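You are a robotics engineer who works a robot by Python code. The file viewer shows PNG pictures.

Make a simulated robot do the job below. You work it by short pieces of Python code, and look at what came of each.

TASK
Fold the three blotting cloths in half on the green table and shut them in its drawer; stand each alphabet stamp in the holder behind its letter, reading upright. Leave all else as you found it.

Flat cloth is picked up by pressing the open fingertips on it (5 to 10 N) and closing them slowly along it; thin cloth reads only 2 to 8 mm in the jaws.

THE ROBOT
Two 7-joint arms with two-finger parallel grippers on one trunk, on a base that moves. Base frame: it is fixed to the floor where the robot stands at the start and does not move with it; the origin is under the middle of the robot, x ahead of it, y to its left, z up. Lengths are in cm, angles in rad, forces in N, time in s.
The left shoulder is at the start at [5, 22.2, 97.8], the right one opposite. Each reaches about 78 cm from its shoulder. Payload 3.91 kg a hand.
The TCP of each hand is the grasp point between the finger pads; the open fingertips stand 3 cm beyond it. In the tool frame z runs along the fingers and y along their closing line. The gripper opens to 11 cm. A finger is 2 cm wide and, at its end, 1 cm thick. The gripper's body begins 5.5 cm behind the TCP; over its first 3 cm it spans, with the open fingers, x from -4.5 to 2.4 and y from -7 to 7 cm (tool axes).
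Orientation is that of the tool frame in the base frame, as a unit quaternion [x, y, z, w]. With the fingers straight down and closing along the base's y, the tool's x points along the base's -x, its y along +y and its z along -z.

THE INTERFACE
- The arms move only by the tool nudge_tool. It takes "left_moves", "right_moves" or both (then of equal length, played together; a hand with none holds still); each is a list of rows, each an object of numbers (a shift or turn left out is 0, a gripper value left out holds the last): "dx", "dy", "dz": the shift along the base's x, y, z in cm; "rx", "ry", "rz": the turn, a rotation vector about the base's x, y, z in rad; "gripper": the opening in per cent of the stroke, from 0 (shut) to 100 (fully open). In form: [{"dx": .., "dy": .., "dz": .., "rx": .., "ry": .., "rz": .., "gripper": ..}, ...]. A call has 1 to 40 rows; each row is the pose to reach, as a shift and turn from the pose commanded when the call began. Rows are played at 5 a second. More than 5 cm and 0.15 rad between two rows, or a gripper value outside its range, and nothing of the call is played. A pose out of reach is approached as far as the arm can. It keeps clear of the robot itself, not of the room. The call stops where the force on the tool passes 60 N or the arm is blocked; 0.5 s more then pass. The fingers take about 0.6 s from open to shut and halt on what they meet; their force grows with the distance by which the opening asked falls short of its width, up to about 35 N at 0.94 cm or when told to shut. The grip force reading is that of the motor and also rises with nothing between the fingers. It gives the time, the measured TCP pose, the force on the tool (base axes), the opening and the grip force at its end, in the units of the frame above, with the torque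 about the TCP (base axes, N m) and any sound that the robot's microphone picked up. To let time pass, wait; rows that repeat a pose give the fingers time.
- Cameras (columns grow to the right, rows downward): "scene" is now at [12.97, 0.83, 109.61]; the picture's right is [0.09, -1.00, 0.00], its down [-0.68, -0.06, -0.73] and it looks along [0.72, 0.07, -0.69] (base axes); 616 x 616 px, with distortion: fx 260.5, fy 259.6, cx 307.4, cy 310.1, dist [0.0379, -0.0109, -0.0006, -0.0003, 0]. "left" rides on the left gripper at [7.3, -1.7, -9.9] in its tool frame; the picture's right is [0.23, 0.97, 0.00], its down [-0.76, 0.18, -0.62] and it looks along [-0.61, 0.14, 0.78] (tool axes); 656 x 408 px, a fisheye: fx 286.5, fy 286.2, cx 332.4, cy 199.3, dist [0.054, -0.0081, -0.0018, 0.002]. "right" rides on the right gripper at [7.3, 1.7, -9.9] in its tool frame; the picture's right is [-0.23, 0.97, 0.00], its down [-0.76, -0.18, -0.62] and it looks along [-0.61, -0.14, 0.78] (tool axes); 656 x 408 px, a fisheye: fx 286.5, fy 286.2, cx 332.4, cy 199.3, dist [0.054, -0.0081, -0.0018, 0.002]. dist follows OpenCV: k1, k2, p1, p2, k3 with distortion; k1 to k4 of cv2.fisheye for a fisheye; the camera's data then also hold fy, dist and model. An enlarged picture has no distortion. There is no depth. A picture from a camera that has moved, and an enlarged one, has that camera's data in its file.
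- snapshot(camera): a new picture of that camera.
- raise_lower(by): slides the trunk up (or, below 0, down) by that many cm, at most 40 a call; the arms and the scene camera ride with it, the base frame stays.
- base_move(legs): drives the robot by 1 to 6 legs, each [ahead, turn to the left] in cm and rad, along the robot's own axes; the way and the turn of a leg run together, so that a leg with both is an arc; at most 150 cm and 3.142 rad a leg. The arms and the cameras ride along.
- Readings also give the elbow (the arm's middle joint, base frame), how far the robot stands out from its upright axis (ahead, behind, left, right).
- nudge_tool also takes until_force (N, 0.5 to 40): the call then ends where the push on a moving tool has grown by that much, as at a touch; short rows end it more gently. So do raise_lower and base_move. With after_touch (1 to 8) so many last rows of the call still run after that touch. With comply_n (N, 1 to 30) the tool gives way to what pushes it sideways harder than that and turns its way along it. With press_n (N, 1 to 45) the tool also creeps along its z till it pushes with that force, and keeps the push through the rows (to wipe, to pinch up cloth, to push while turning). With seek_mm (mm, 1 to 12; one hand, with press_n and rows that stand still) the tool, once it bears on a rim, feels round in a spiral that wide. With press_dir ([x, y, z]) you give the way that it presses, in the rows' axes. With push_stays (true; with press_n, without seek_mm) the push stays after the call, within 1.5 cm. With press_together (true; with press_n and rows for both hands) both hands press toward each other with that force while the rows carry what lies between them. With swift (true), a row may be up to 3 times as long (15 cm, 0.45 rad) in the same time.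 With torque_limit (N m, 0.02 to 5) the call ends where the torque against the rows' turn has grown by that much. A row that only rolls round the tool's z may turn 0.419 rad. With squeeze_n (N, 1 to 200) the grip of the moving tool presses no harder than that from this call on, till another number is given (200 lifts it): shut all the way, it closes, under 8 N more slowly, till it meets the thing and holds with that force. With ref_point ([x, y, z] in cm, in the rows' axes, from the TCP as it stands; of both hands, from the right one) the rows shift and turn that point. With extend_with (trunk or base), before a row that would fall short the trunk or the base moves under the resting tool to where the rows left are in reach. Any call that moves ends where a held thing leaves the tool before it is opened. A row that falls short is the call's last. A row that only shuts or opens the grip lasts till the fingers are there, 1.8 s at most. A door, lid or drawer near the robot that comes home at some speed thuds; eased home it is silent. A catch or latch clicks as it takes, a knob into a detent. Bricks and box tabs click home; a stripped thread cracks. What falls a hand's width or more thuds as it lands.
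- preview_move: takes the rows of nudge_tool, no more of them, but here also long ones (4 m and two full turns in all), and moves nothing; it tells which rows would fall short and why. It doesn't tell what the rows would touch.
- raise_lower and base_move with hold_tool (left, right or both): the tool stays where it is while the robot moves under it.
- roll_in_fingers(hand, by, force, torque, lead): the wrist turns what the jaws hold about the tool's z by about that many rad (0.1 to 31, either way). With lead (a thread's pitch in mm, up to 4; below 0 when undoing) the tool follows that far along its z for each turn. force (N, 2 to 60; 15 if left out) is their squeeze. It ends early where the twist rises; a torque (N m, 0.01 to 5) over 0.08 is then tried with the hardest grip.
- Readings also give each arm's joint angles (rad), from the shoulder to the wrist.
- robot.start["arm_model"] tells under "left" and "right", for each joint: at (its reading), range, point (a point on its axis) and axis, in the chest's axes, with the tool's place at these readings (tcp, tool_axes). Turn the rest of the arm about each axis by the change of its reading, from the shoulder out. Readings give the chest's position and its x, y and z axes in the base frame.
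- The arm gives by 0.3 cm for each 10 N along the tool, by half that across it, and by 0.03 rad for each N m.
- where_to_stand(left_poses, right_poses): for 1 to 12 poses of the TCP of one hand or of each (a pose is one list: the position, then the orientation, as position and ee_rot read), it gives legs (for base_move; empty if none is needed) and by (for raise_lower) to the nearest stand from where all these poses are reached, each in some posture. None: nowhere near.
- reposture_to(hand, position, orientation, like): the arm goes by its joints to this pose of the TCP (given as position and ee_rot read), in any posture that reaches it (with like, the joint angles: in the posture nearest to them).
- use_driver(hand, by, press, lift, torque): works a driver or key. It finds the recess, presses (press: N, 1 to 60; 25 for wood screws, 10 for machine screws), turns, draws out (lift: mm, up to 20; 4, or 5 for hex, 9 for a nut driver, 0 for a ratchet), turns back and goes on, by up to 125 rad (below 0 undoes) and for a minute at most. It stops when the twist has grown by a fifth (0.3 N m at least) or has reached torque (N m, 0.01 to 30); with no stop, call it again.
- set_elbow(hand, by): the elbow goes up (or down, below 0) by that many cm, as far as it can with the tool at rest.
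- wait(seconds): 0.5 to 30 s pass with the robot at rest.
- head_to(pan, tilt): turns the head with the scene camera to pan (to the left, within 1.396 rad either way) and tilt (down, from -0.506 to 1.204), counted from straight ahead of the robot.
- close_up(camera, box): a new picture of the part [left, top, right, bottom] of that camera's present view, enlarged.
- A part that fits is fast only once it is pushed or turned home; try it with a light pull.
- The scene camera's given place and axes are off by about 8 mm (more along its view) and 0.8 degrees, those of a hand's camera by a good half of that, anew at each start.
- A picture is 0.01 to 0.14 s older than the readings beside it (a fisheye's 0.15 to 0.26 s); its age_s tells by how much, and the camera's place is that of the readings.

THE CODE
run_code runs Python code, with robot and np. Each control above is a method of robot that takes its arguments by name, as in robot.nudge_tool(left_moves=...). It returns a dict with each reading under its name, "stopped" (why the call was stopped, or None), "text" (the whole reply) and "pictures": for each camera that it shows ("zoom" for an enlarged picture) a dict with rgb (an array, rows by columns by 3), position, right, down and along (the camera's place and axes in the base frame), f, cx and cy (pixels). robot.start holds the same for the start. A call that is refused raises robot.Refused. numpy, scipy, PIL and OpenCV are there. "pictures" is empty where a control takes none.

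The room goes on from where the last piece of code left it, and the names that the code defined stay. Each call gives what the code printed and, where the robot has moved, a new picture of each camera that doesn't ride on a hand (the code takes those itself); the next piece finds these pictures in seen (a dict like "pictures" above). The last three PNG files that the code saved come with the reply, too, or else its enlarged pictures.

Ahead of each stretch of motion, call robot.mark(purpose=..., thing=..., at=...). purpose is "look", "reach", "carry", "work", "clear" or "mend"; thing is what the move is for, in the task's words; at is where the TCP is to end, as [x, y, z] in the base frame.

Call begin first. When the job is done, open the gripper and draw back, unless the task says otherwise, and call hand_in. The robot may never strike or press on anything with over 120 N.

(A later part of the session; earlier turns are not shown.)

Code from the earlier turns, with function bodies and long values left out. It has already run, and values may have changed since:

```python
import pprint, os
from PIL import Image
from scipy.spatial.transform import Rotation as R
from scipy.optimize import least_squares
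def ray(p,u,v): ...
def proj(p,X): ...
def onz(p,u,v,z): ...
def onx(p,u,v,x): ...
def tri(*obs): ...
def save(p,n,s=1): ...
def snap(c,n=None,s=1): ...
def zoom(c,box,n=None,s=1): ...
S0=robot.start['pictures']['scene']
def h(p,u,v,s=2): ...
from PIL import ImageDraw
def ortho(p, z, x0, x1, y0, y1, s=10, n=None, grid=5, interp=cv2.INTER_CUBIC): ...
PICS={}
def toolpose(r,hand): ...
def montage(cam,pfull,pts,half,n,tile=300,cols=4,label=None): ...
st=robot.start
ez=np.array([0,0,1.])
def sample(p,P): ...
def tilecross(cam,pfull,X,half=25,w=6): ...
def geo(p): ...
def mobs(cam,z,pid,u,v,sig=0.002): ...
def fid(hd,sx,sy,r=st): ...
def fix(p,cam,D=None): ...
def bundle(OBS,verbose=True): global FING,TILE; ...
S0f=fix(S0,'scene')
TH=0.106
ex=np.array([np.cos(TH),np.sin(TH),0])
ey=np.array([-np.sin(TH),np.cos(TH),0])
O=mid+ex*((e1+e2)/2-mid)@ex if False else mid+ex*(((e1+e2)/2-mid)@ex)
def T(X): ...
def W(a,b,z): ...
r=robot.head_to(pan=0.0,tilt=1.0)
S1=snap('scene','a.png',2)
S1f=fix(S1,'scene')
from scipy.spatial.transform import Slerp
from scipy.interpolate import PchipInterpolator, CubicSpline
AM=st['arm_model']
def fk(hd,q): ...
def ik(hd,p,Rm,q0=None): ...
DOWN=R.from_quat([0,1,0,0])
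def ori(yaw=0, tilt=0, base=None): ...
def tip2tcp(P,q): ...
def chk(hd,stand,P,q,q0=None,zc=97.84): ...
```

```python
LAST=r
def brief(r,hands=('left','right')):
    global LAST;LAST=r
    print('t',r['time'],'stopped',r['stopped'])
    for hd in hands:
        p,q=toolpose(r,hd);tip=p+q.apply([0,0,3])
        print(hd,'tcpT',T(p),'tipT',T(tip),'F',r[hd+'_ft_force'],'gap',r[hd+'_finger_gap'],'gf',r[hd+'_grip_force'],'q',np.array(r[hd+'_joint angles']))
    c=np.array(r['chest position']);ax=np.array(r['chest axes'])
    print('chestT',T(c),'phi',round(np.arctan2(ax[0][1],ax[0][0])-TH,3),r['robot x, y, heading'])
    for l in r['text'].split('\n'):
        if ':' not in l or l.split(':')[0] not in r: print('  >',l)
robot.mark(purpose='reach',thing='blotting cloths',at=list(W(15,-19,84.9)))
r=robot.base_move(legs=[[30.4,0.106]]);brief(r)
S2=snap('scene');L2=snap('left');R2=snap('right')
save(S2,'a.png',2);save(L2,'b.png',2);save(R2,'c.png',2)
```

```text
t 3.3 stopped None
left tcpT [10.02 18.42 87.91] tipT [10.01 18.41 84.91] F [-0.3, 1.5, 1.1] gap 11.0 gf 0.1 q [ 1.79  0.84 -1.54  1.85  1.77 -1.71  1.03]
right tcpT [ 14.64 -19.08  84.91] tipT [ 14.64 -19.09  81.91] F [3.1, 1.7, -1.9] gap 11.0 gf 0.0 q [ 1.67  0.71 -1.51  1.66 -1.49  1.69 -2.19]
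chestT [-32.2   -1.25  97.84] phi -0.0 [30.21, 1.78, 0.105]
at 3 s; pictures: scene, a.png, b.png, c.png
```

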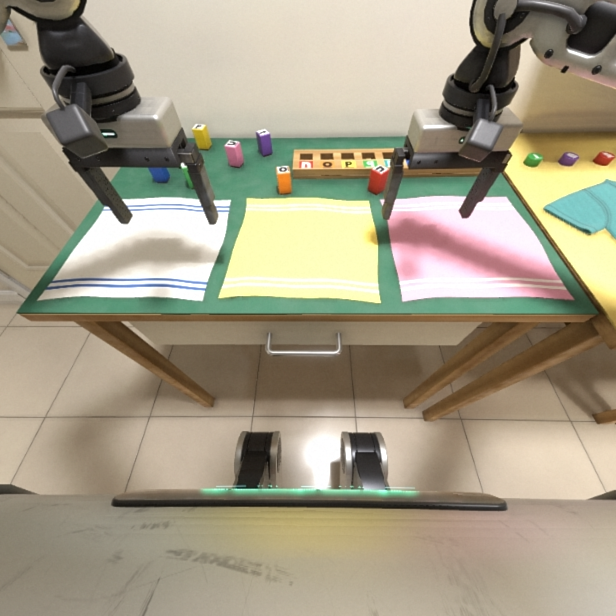

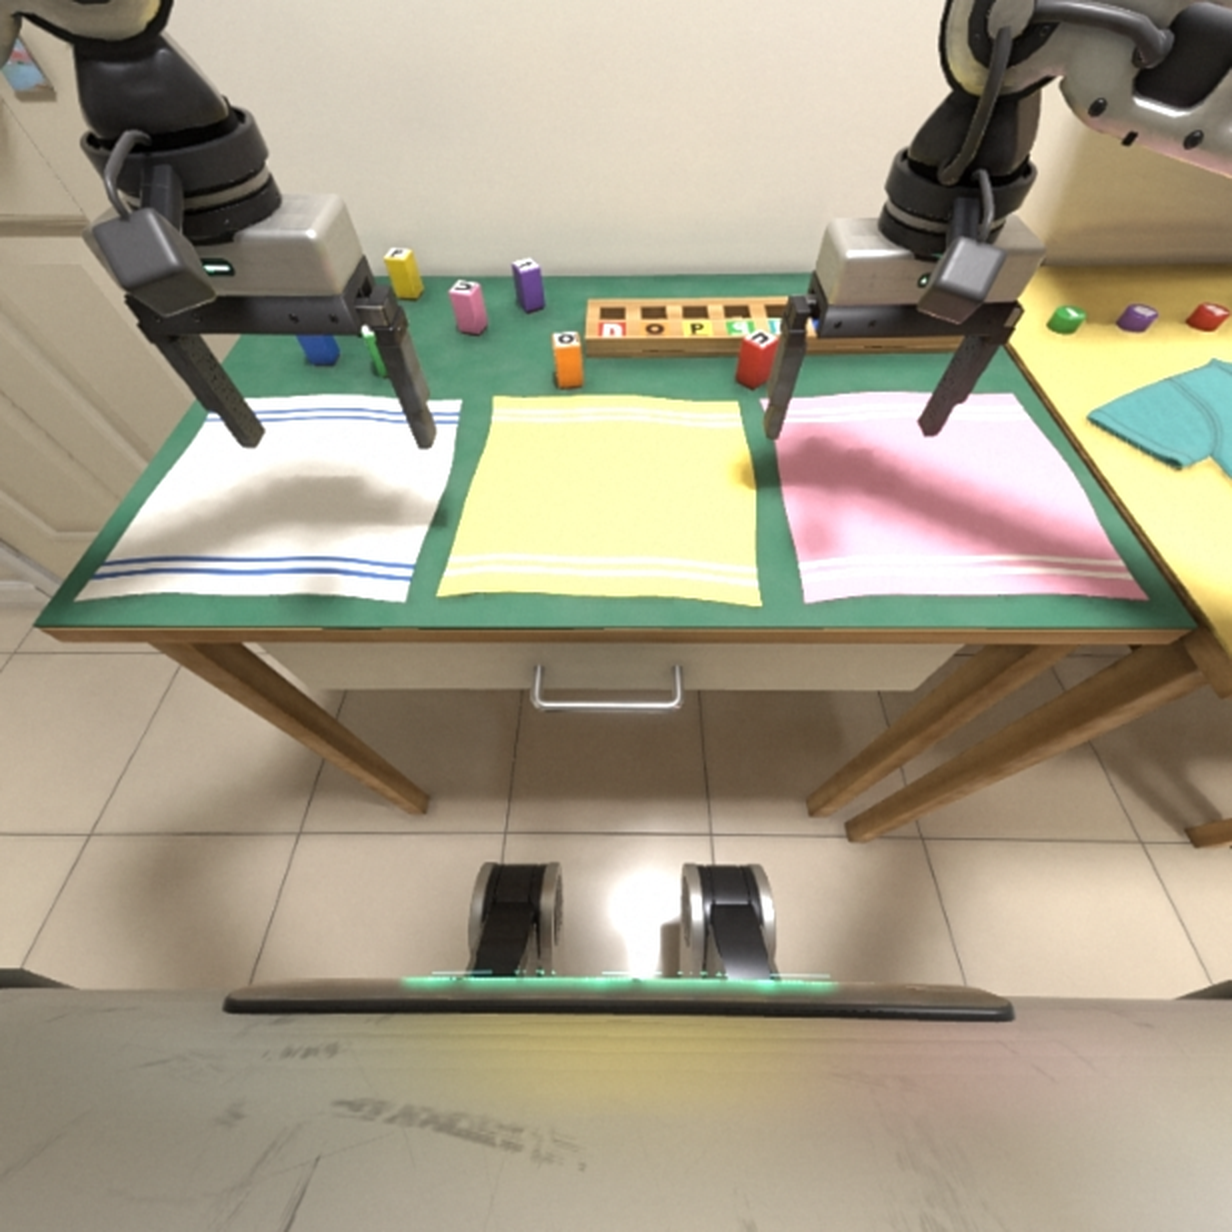

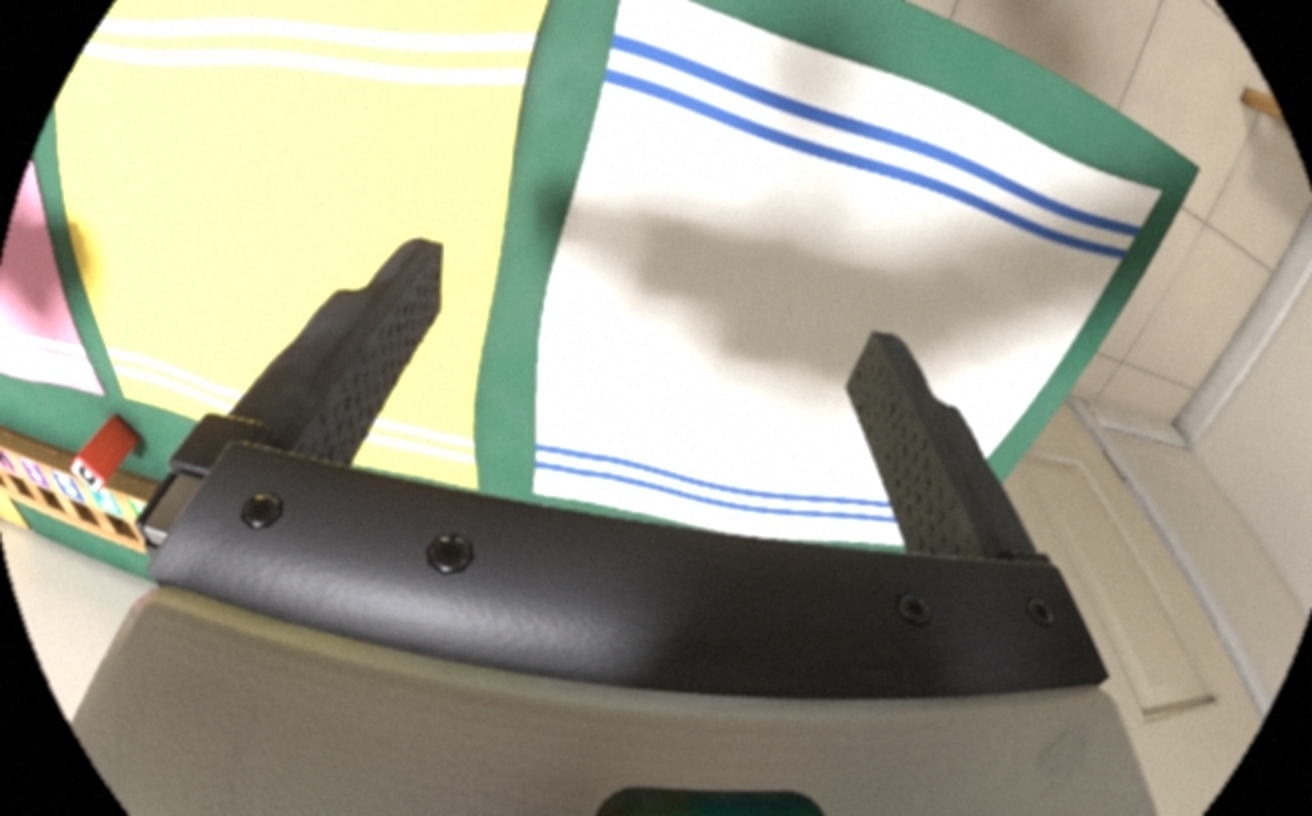

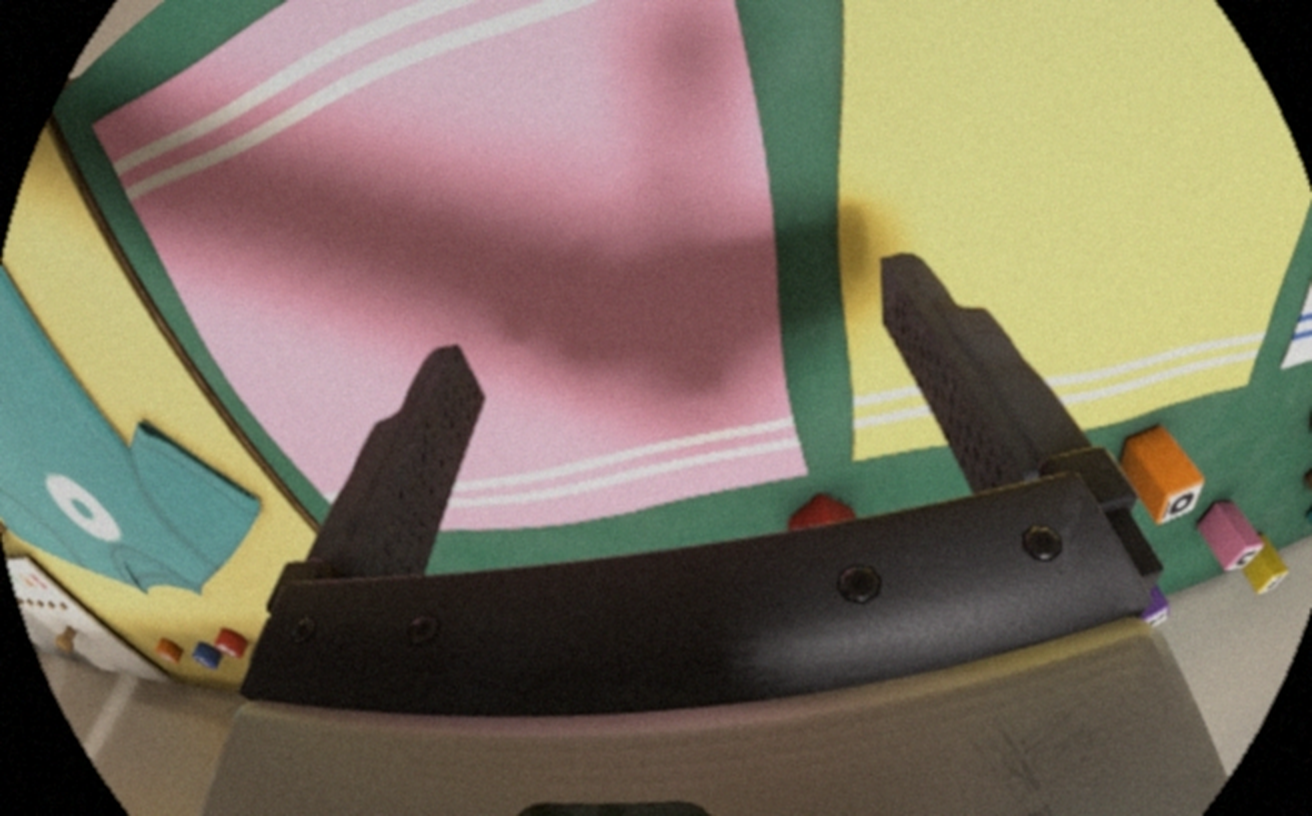

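```python
S2f=fix(S2,'scene');L2f=fix(L2,'left');R2f=fix(R2,'right')
def orthoT(p,z,a0,a1,b0,b1,s=10,n=None,grid=5):
    H=int((a1-a0)*s);Wd=int((b1-b0)*s)
    A=a1-(np.arange(H)+.5)/s;B=b1-(np.arange(Wd)+.5)/s
    P=O+A[:,None,None]*ex+B[None,:,None]*ey+z*ez
    im=sample(p,P);im[((P-p['position'])@p['along'])<0.5]=0
    I=Image.fromarray(im);d=ImageDraw.Draw(I,'RGBA')
    if grid:
        for x in np.arange(np.ceil(a0/grid)*grid,a1,grid):
            d.line([(0,(a1-x)*s),(Wd,(a1-x)*s)],fill=(0,0,0,50));d.text((2,(a1-x)*s),'%g'%x,fill=(255,0,0,255))
        for y in np.arange(np.ceil(b0/grid)*grid,b1,grid):
            d.line([((b1-y)*s,0),((b1-y)*s,H)],fill=(0,0,0,50));d.text(((b1-y)*s+2,2),'%g'%y,fill=(255,0,0,255))
    if n: I.save(n)
    return I
for n,u,v in[('wNL',75,600),('wNR',405,601),('wFR',462,400),('yFL',494,396),('yFR',738,402),('yNL',437,594),('yNR',761,605),('pFL',761,399),('pNL',804,602),('pFR',1012,394),('pNR',1149,599),('tableFL',34,626)]:
    print(n,T(onz(*h(S2f,u,v),76.15)))
for n,ob in[('yFR',(h(S2f,738,402),h(R2f,853,461),h(L2f,122,399))),('pFL',(h(S2f,761,399),h(R2f,807,473),h(L2f,104,394))),('wFR',(h(S2f,462,400),h(L2f,534,493),h(R2f,1282,369))),('pNR',(h(S2f,1149,599),h(R2f,93,125))),('wNL',(h(S2f,75,600),h(L2f,1162,190)))]:
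    X,e=tri(*ob);print(n,T(X),e)
orthoT(S2f,76.15,-5,55,-48,48,13,'a.png')
PICS['s2a']=zoom('scene',[185,115,305,205],'b.png',2)
PICS['s2b']=zoom('scene',[270,130,400,205],'c.png',2)
```

```text
wNL [ 2.31 40.27 76.15]
wNR [ 2.3  15.41 76.15]
wFR [27.46 15.2  76.15]
yFL [28.14 12.01 76.15]
yFR [ 26.92 -12.92  76.15]
yNL [ 2.96 13.09 76.15]
yNR [  1.95 -11.8   76.15]
pFL [ 27.37 -15.29  76.15]
pNL [  2.22 -15.07  76.15]
pFR [ 27.47 -40.01  76.15]
pNR [  2.45 -40.14  76.15]
tableFL [-0.04 41.92 76.15]
yFR [ 26.74 -12.99  76.34] [0.13, 0.13, 0.16]
pFL [ 27.09 -15.23  76.23] [0.09, 0.09, 0.01]
wFR [27.16 15.08 76.3 ] [0.05, 0.01, 0.06]
pNR [  2.26 -39.79  76.39] [0.04, 0.04]
wNL [ 2.06 39.84 76.51] [0.01, 0.01]
at 3 s; pictures: a.png, b.png, c.png
```

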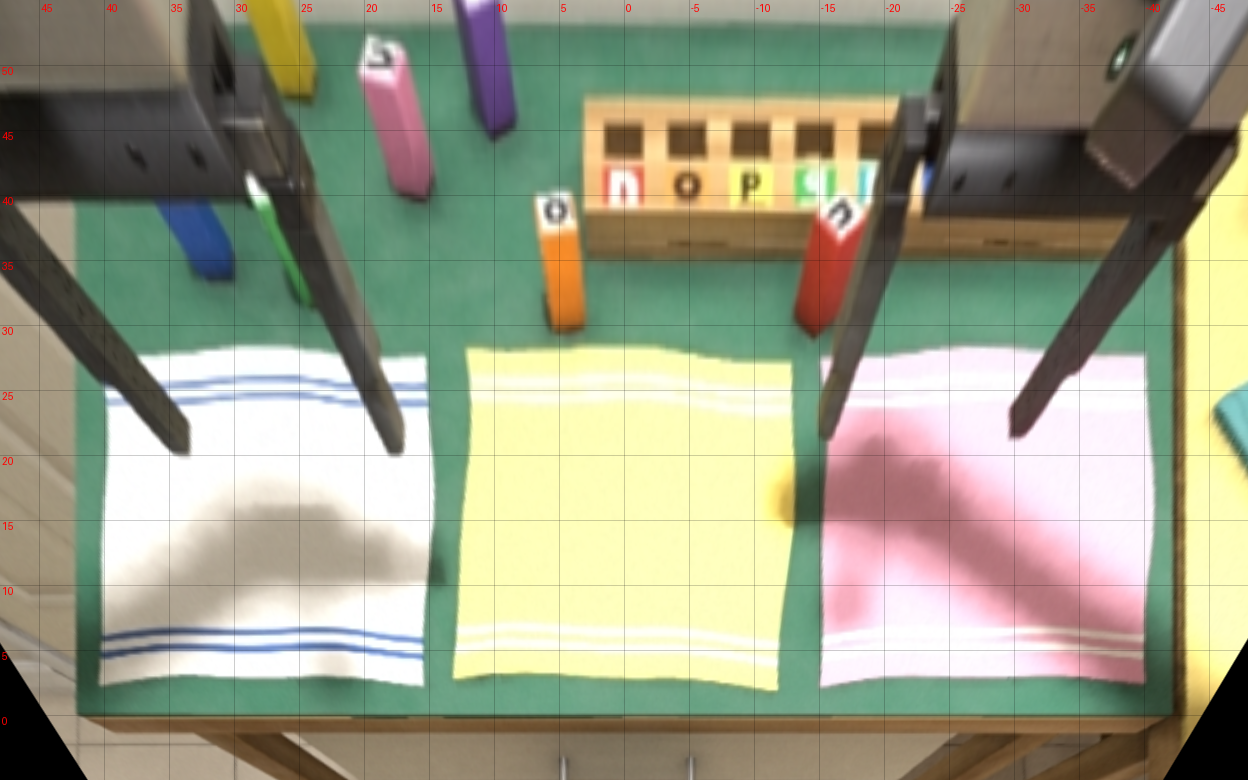

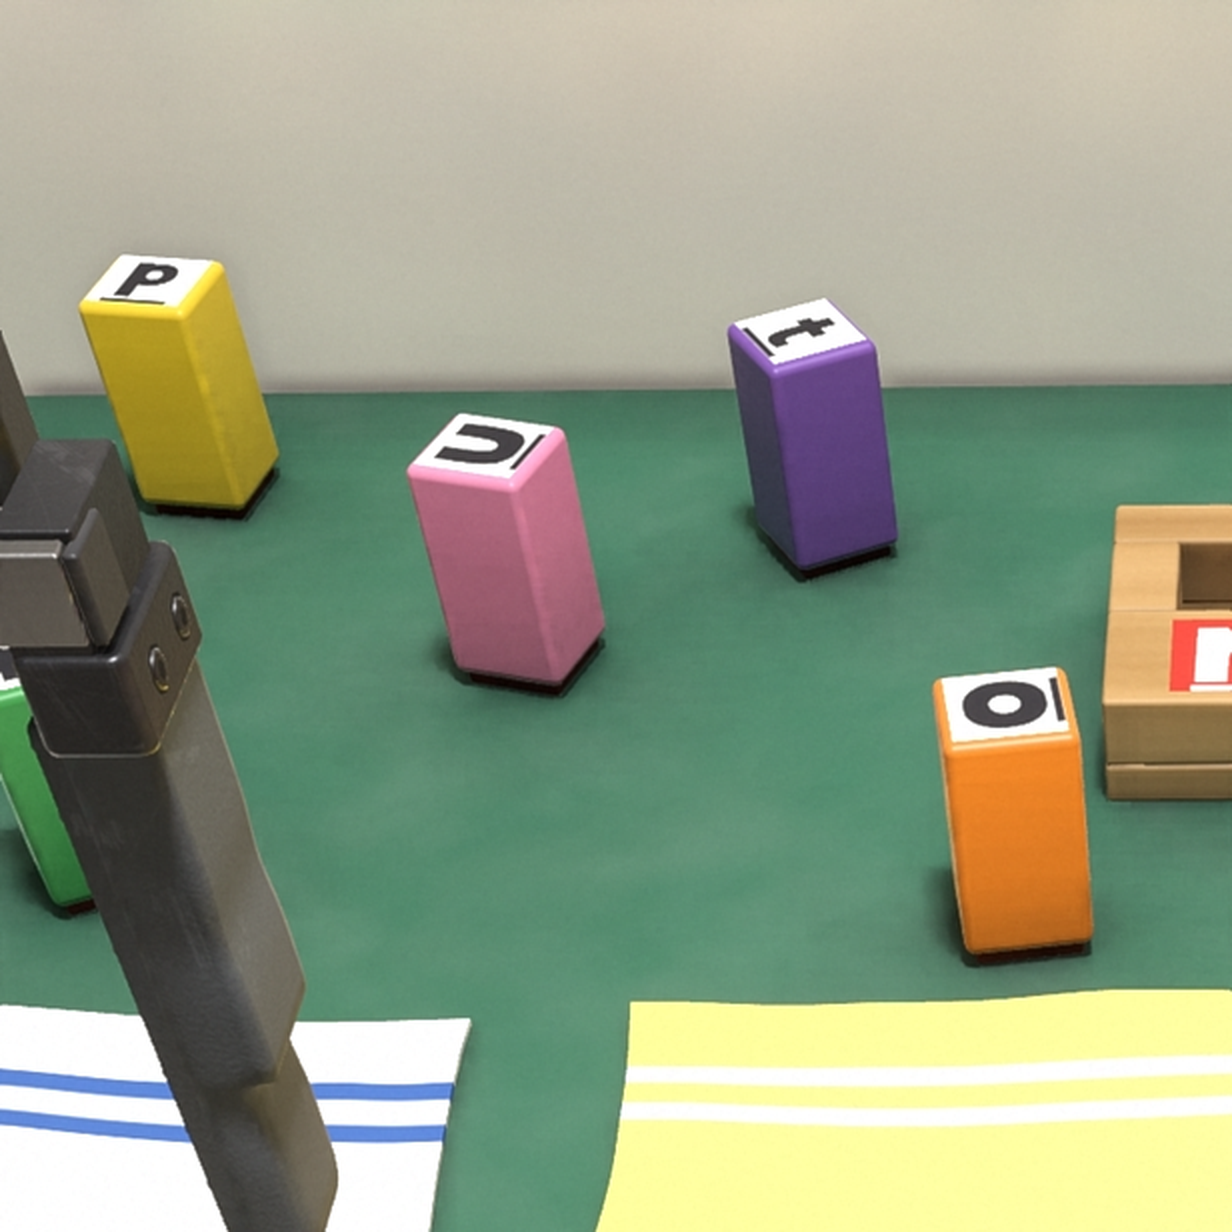

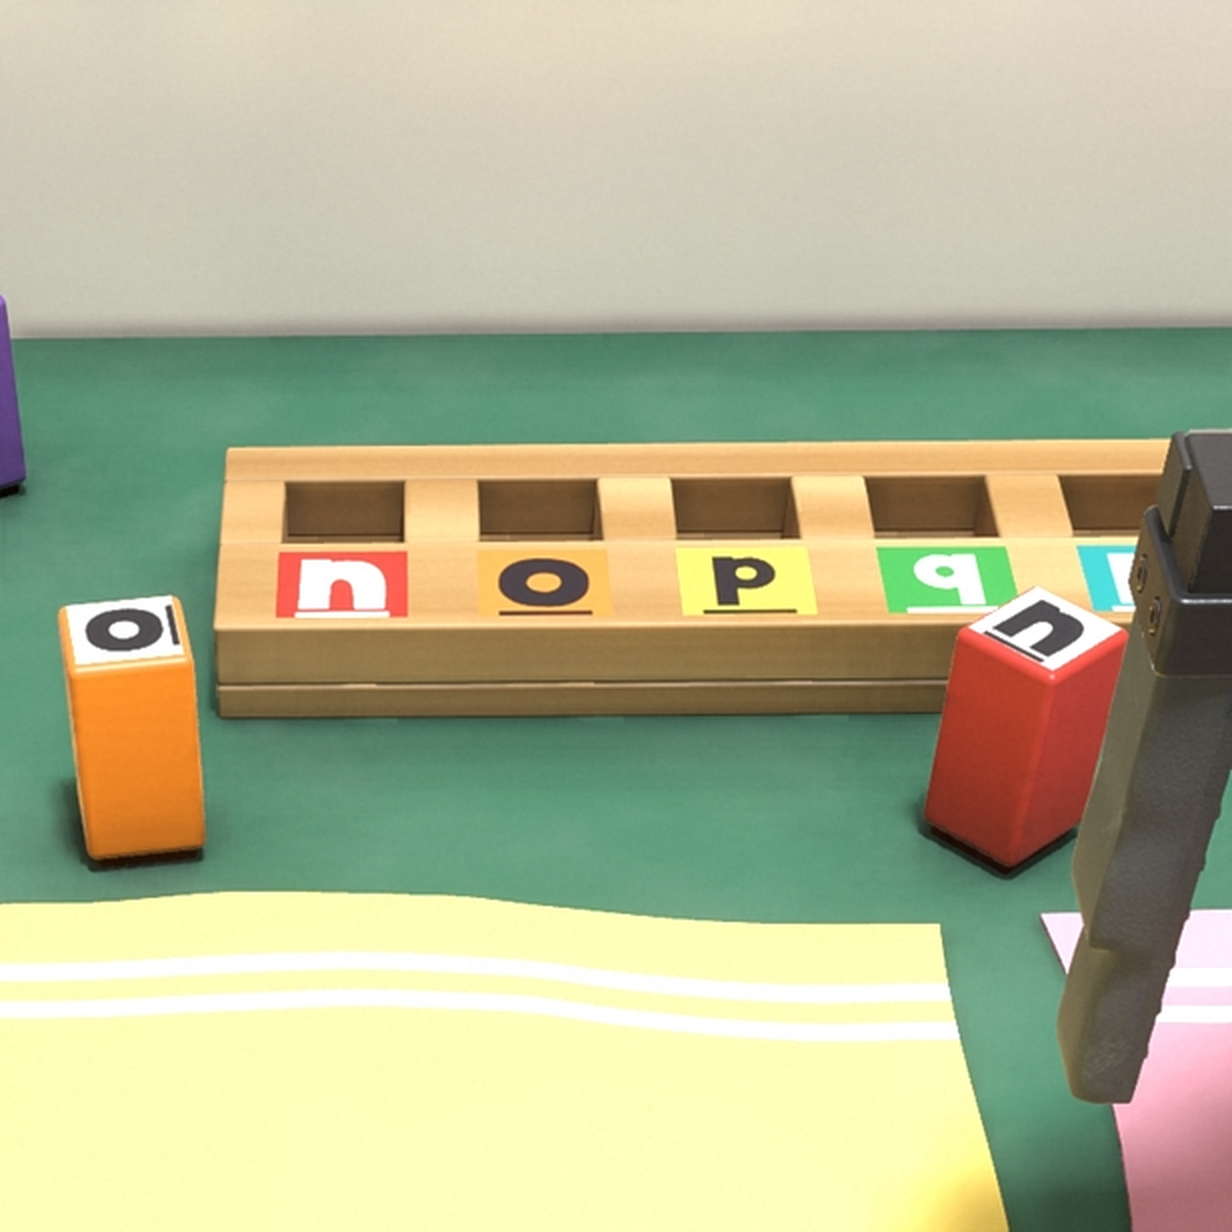

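```python
GR={'left':100.,'right':100.}
def cur(hd): return toolpose(LAST,hd)
def plan(wps,v=3.5,w=0.12,minrows=3,start=None,ease=(1,1),roll=False):
    # wps: {hand:[(P,R,grip or None),...]} same count; smooth path from the present pose
    hs=list(wps);n=len(wps[hs[0]]);D={}
    for hd in hs:
        p0,q0=start[hd] if start else cur(hd);P=[p0];Q=[q0];G=[GR[hd]]
        for p,q,g in wps[hd]: P.append(np.array(p,float));Q.append(q if q is not None else Q[-1]);G.append(G[-1] if g is None else g)
        D[hd]=(np.array(P),Q,np.array(G,float))
    seg=[max(max(np.linalg.norm(D[hd][0][i+1]-D[hd][0][i])/v,(D[hd][1][i+1]*D[hd][1][i].inv()).magnitude()/w,0.05) for hd in hs) for i in range(n)]
    s=np.r_[0,np.cumsum(seg)];F={}
    for hd in hs:
        P,Q,G=D[hd];PT=T(P)
        F[hd]=(PchipInterpolator(s,PT),Slerp(s,R.concatenate(Q)),PchipInterpolator(s,G))
    ss=np.linspace(0,s[-1],400);cost=np.zeros(399)
    for hd in hs:
        p=F[hd][0](ss);q=F[hd][1](ss)
        cost=np.maximum(cost,np.maximum(np.linalg.norm(np.diff(p,axis=0),axis=1)/v,(q[1:]*q[:-1].inv()).magnitude()/w))
    c=np.r_[0,np.cumsum(cost+1e-6)];L=c[-1]
    N=max(minrows,int(np.ceil(L+1.0*(ease[0]+ease[1]))))
    sp=np.ones(N);k=np.arange(N)+.5
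    if ease[0]: sp=np.minimum(sp,k/2)
    if ease[1]: sp=np.minimum(sp,(N-k)/2)
    u=np.interp(np.cumsum(sp)/sp.sum()*L,c,ss);out={}
    for hd in hs: out[hd]=[(W(*F[hd][0](x)),F[hd][1](min(x,s[-1])),float(np.clip(F[hd][2](x),0,100))) for x in u]
    return out
def torows(hd,seq,base=None):
    p0,q0=base or cur(hd);rows=[];gl=GR[hd]
    for p,q,g in seq:
        d=p-p0;rv=(q*q0.inv()).as_rotvec()
        row=dict(dx=float(d[0]),dy=float(d[1]),dz=float(d[2]),rx=float(rv[0]),ry=float(rv[1]),rz=float(rv[2]))
        if g is not None and abs(g-gl)>1e-6: row['gripper']=round(g,2);gl=g
        rows.append(row)
    return rows,gl
def preview(pl):
    kw={hd+'_moves':torows(hd,pl[hd])[0] for hd in pl};r=robot.preview_move(**kw);return r['text']
def run(pl,show=True,**kw):
    global LAST
    gl={}
    for hd in pl: kw[hd+'_moves'],gl[hd]=torows(hd,pl[hd])
    r=robot.nudge_tool(**kw);GR.update(gl);LAST=r
    if show: brief(r,list(pl))
    return r
def pct(cm): return cm/11*100
def tipw(a,b,z,yaw=0,tilt=0,g=None):
    q=ori(yaw,tilt);return (tip2tcp(W(a,b,z),q),q,g)
ZC=76.3
YW=-0.045
yL=np.array([27.9,11.95])+[-1.15,-2.85];yR=np.array([26.75,-12.95])+[-0.9,2.95]
pl=plan({'left':[tipw(yL[0]-2.5,yL[1]+1,80.5,YW,0,pct(3.6)),tipw(*yL,ZC+.7,YW,0)],'right':[tipw(yR[0]-2.5,yR[1]-1,80,YW,0,pct(3.6)),tipw(*yR,ZC+.7,YW,0)]})
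print(len(pl['left']),preview(pl))
for x in pl['left']: print(T(x[0]),round(x[2],1))
robot.mark(purpose='reach',thing='yellow blotting cloth',at=list(pl['left'][-1][0]))
r=run(pl)
def look3(s=1.5):
    global SS,LL,RR
    SS=fix(snap('scene'),'scene');LL=fix(snap('left'),'left');RR=fix(snap('right'),'right')
    M=Image.new('RGB',(1312,408));M.paste(Image.fromarray(LL['rgb'][::-1,::-1]),(0,0));M.paste(Image.fromarray(RR['rgb'][::-1,::-1]),(656,0))
    M.resize((int(1312*s),int(408*s)),Image.LANCZOS).save('h.png')
look3()
```

```text
9 every row is in reach
[10.67 17.99 87.9 ] 95.6
[12.62 16.72 87.78] 82.8
[15.22 15.06 87.38] 66.5
[17.81 13.49 86.69] 52.2
[20.36 12.04 85.68] 40.8
[22.86 10.75 84.37] 33.9
[25.16  9.71 82.6 ] 32.7
[26.37  9.23 80.67] 32.7
[26.75  9.1  80.  ] 32.7
t 5.6 stopped None
left tcpT [26.77  9.12 80.  ] tipT [26.77  9.13 77.  ] F [-1.0, 1.0, 3.8] gap 3.72 gf 0.0 q [ 1.61  0.19 -1.62  0.83  1.62 -1.57  0.6 ]
right tcpT [25.93 -9.99 79.97] tipT [25.93 -9.99 76.97] F [2.8, -0.9, -1.6] gap 3.72 gf 0.0 q [ 1.59  0.18 -1.55  0.87 -1.57  1.6  -2.4 ]
chestT [-32.13  -1.25  97.79] phi -0.0 [30.18, 1.34, 0.103]
at 6 s; pictures: scene, h.png
```

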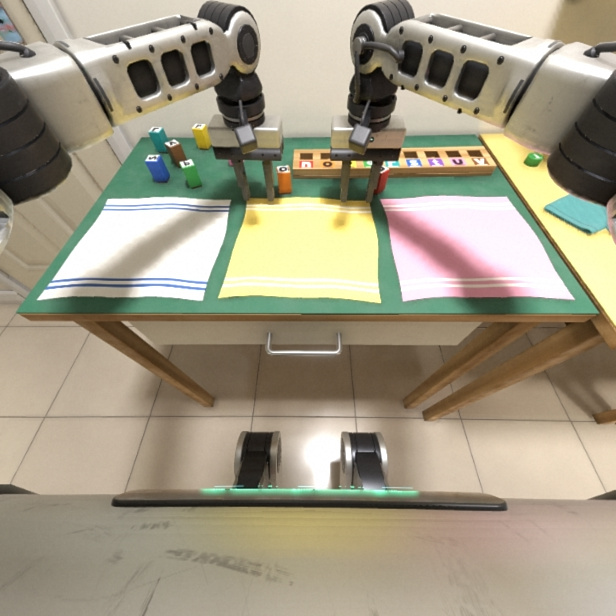

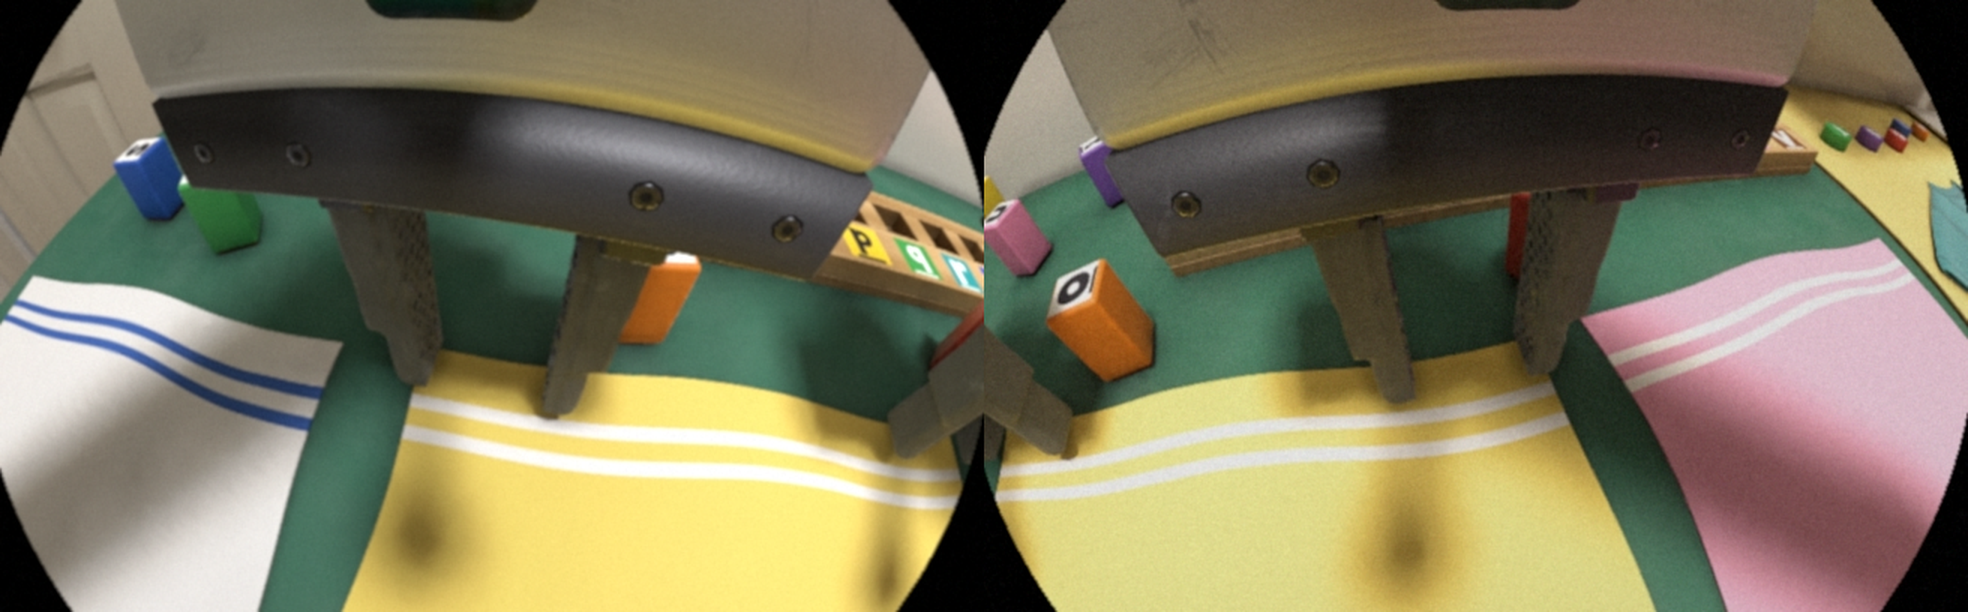

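```python
PICS['s3a']=zoom('scene',[135,112,225,200],'a.png',2)
PICS['s3b']=zoom('scene',[385,125,505,195],'b.png',2)
def pinch(hands,yaw,gap=3.7,press=8,nstill=5,nclose=6,inward=True,dz=0.4):
    pl={}
    for hd in hands:
        p,q=cur(hd);sg=1 if hd=='left' else -1;cy=q.apply([0,1,0]);seq=[]
        p=p-dz*ez
        for i in range(nstill): seq.append((p,q,GR[hd]))
        for g in list(np.linspace(gap,1.2,nclose+1)[1:])+[0,0,0]:
            sh=(gap-max(g,.4))/2 if inward else 0
            seq.append((p-sg*cy*sh,q,pct(g)))
        pl[hd]=seq
    return run(pl,press_n=press)
robot.mark(purpose='work',thing='yellow blotting cloth',at=list(W(26.7,7.4,79.3)))
r=pinch(['left','right'],YW)
look3()
```

```text
t 8.6 stopped None
left tcpT [26.76  7.72 79.15] tipT [26.77  7.74 76.15] F [-2.7, 6.3, 5.7] gap 0.23 gf 35.6 q [ 1.59  0.14 -1.61  0.79  1.6  -1.56  0.6 ]
right tcpT [26.   -8.65 79.08] tipT [26.01 -8.66 76.08] F [1.2, -7.1, 9.5] gap 0.34 gf 5.0 q [ 1.57  0.13 -1.56  0.83 -1.58  1.58 -2.39]
chestT [-32.24  -1.26  97.79] phi -0.0 [30.18, 1.34, 0.103]
at 9 s; pictures: scene, a.png, b.png, h.png
```

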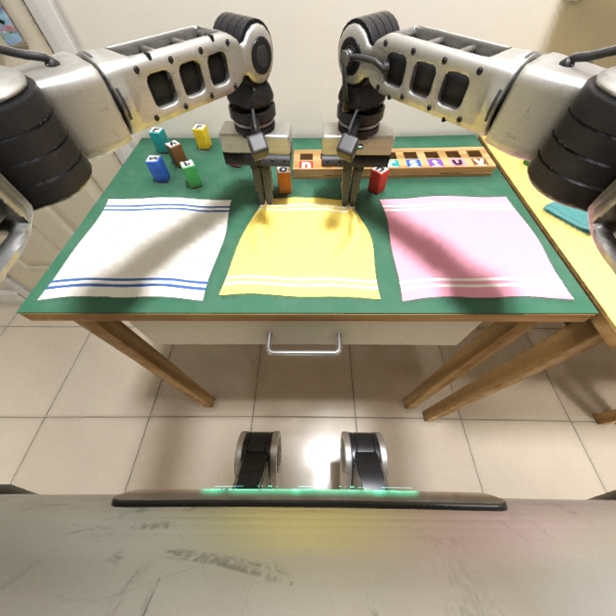

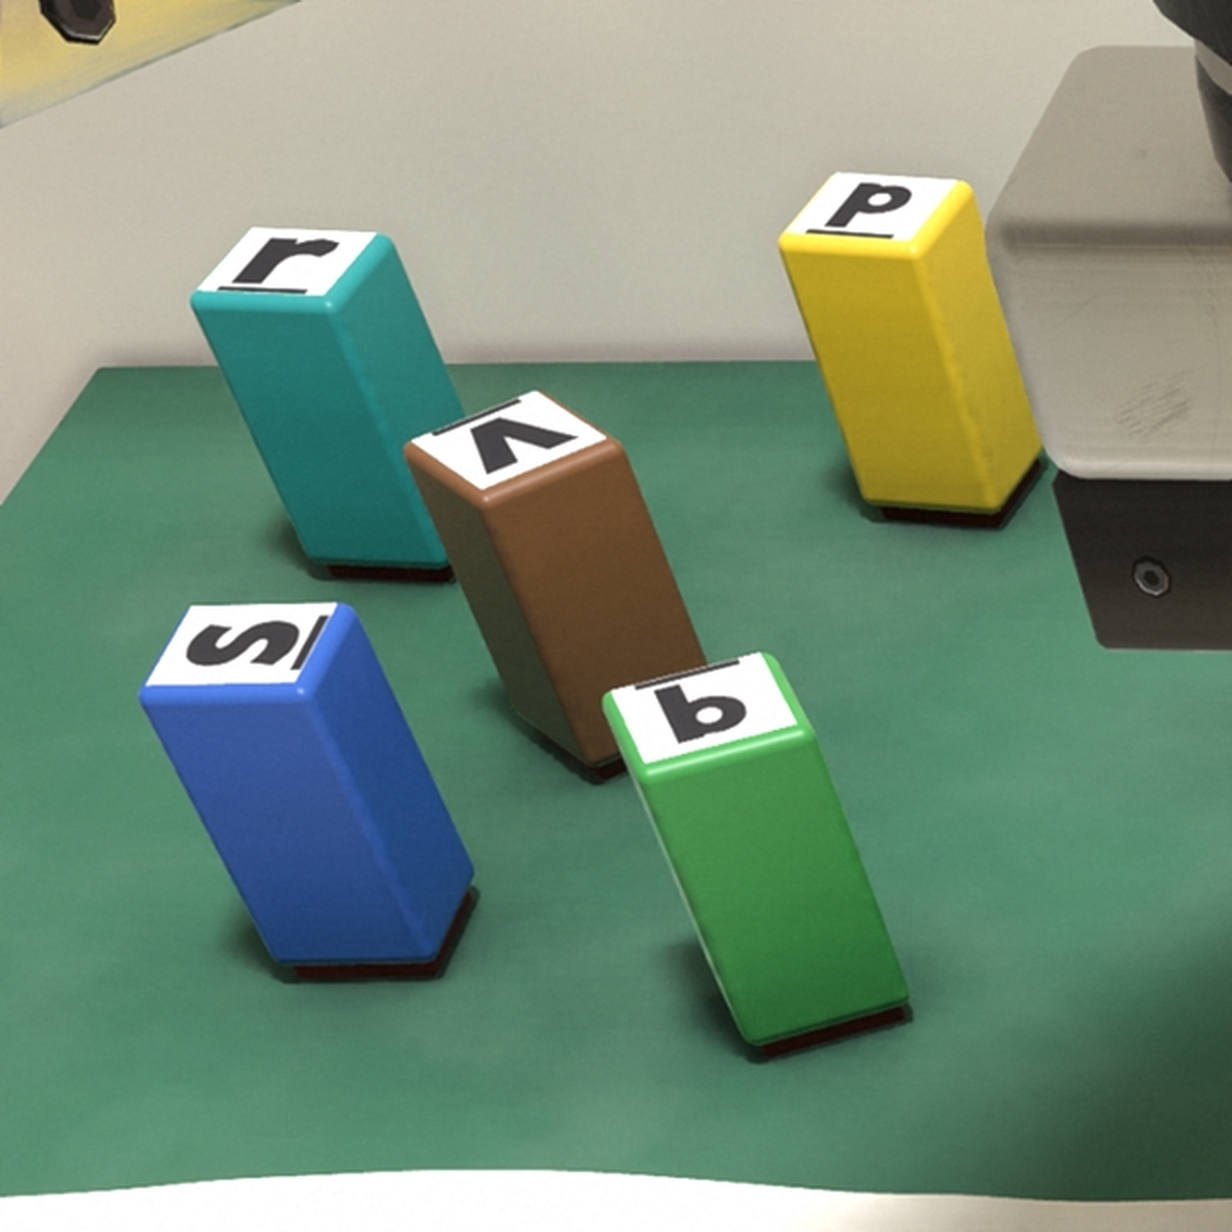

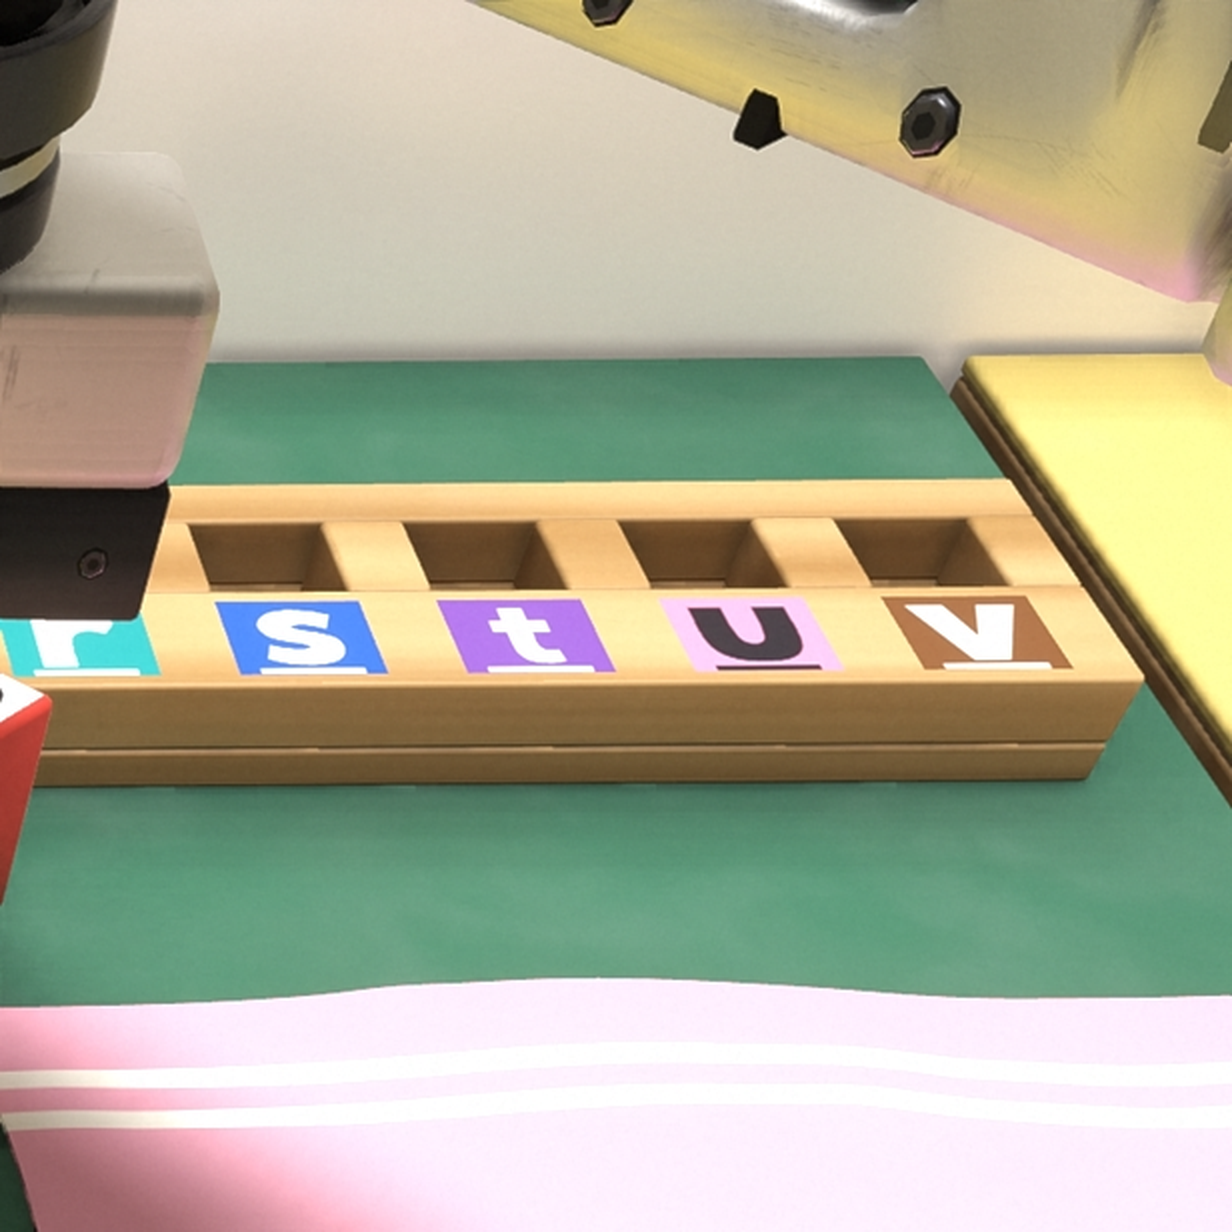

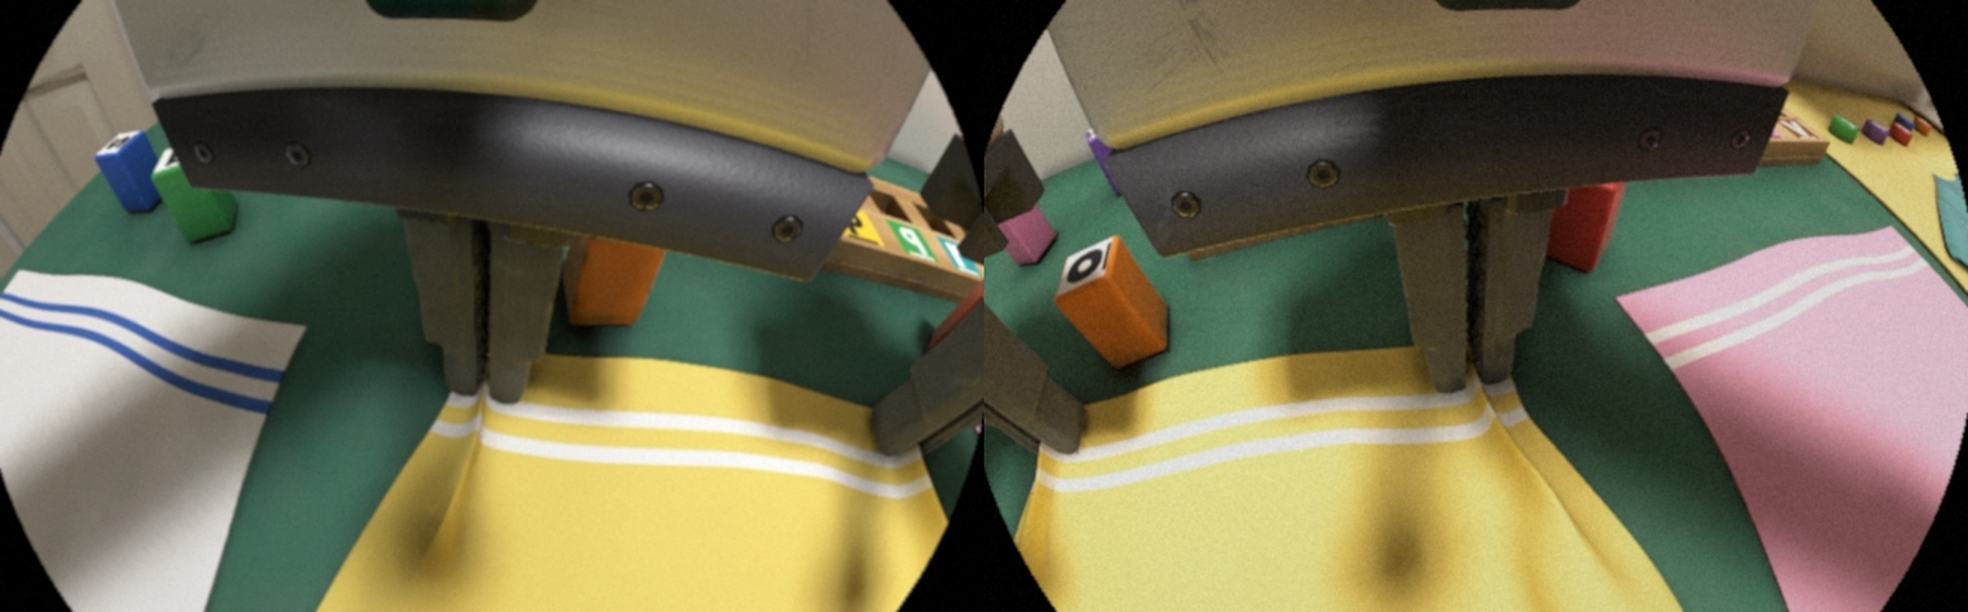

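```python
def zoomat(cam,P,half,n=None,s=1,rot=True):
    pf={'scene':SS,'left':LL,'right':RR}[cam];u,v=proj(pf,P)[0];H,Wd=pf['rgb'].shape[:2]
    z=fix(zoom(cam,[max(0,u-half),max(0,v-half),min(Wd,u+half),min(H,v+half)]),cam)
    if n:
        I=Image.fromarray(z['rgb'][::-1,::-1] if (cam!='scene' and rot) else z['rgb'])
        I.resize((int(I.width*s),int(I.height*s)),Image.LANCZOS).save(n)
    return z
def tip(hd): p,q=cur(hd);return p+q.apply([0,0,3])
def side(*ns,out='m.png'):
    I=[Image.open(n).copy() for n in ns];M=Image.new('RGB',(sum(i.width for i in I),max(i.height for i in I)));x=0
    for i in I: M.paste(i,(x,0));x+=i.width
    for n in ns: os.remove(n)
    M.save(out)
zoomat('left',tip('left'),60,'t1.png');zoomat('right',tip('right'),60,'t2.png');side('t1.png','t2.png')
r=robot.snapshot(camera='scene');print(r['text'],r.keys())
```

```text
taken dict_keys(['stopped', 'text', 'taken', 'pictures'])
at 9 s; pictures: m.png
```

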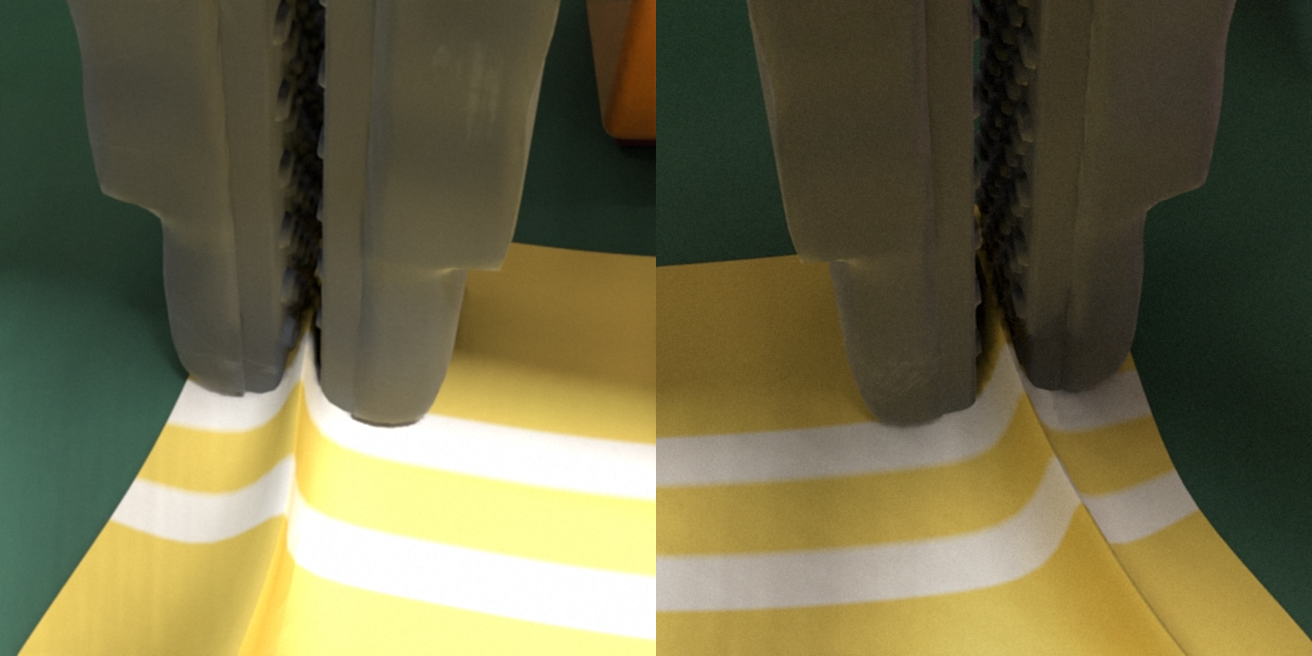

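```python
def foldplan(startab,endab,yaw,tilt,zend=1.2,v=2.6,t0=0):
    wp={}
    for hd in startab:
        s=np.array(startab[hd]);e=np.array(endab[hd]);l=[]
        for f,z,tf in((.07,3,.08),(.26,7.3,.3),(.5,9.2,.55),(.75,7.0,.8),(.93,3.3,.96),(1,zend,1)):
            l.append(tipw(*(s+(e-s)*f),ZC+z,yaw[hd] if isinstance(yaw,dict) else yaw,t0+(tilt-t0)*tf))
        wp[hd]=l
    return plan(wp,v=v,w=.11)
sab={hd:T(tip(hd))[:2] for hd in('left','right')}
fw=np.array([np.cos(YW),np.sin(YW)])
eab={'left':sab['left']-fw*21.6,'right':sab['right']-fw*21.6}
print(sab,eab)
for t in(.7,.85,1.0,1.15,1.3):
    pl=foldplan(sab,eab,YW,t);print(t,len(pl['left']),preview(pl))
```

```text
{'left': array([26.77,  7.74]), 'right': array([26.01, -8.66])} {'left': array([5.2 , 8.72]), 'right': array([ 4.43, -7.69])}
0.7 14 every row is in reach
0.85 14 left hand would fall short: row 12, 13, 14 (row 12: joint 4 at its end (1 is at the shoulder); short by 0.5 cm and 0.017 rad; the last pose is in reach with the trunk moved by 5.0 cm; with extend_with the robot looks for a place from which the rows are in reach)
1.0 15 left hand would fall short: row 12, 13, 14, 15 (row 12: joint 4 at its end (1 is at the shoulder); short by 0.4 cm and 0.017 rad; the last pose is in reach with the trunk moved by 5.0 cm; with extend_with the robot looks for a place from which the rows are in reach)
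1.15 15 left hand would fall short: row 12, 13, 14, 15 (row 12: joint 4 at its end (1 is at the shoulder); short by 1.8 cm and 0.052 rad; the last pose is in reach with the trunk moved by 5.0 cm; with extend_with the robot looks for a place from which the rows are in reach)
1.3 16 left hand would fall short: row 12, 13, 14, 15, 16 (row 12: joint 4 at its end (1 is at the shoulder); short by 0.5 cm and 0.017 rad; the last pose is in reach with the trunk moved by 5.0 cm; with extend_with the robot looks for a place from which the rows are in reach)
at 9 s; pictures: scene
```

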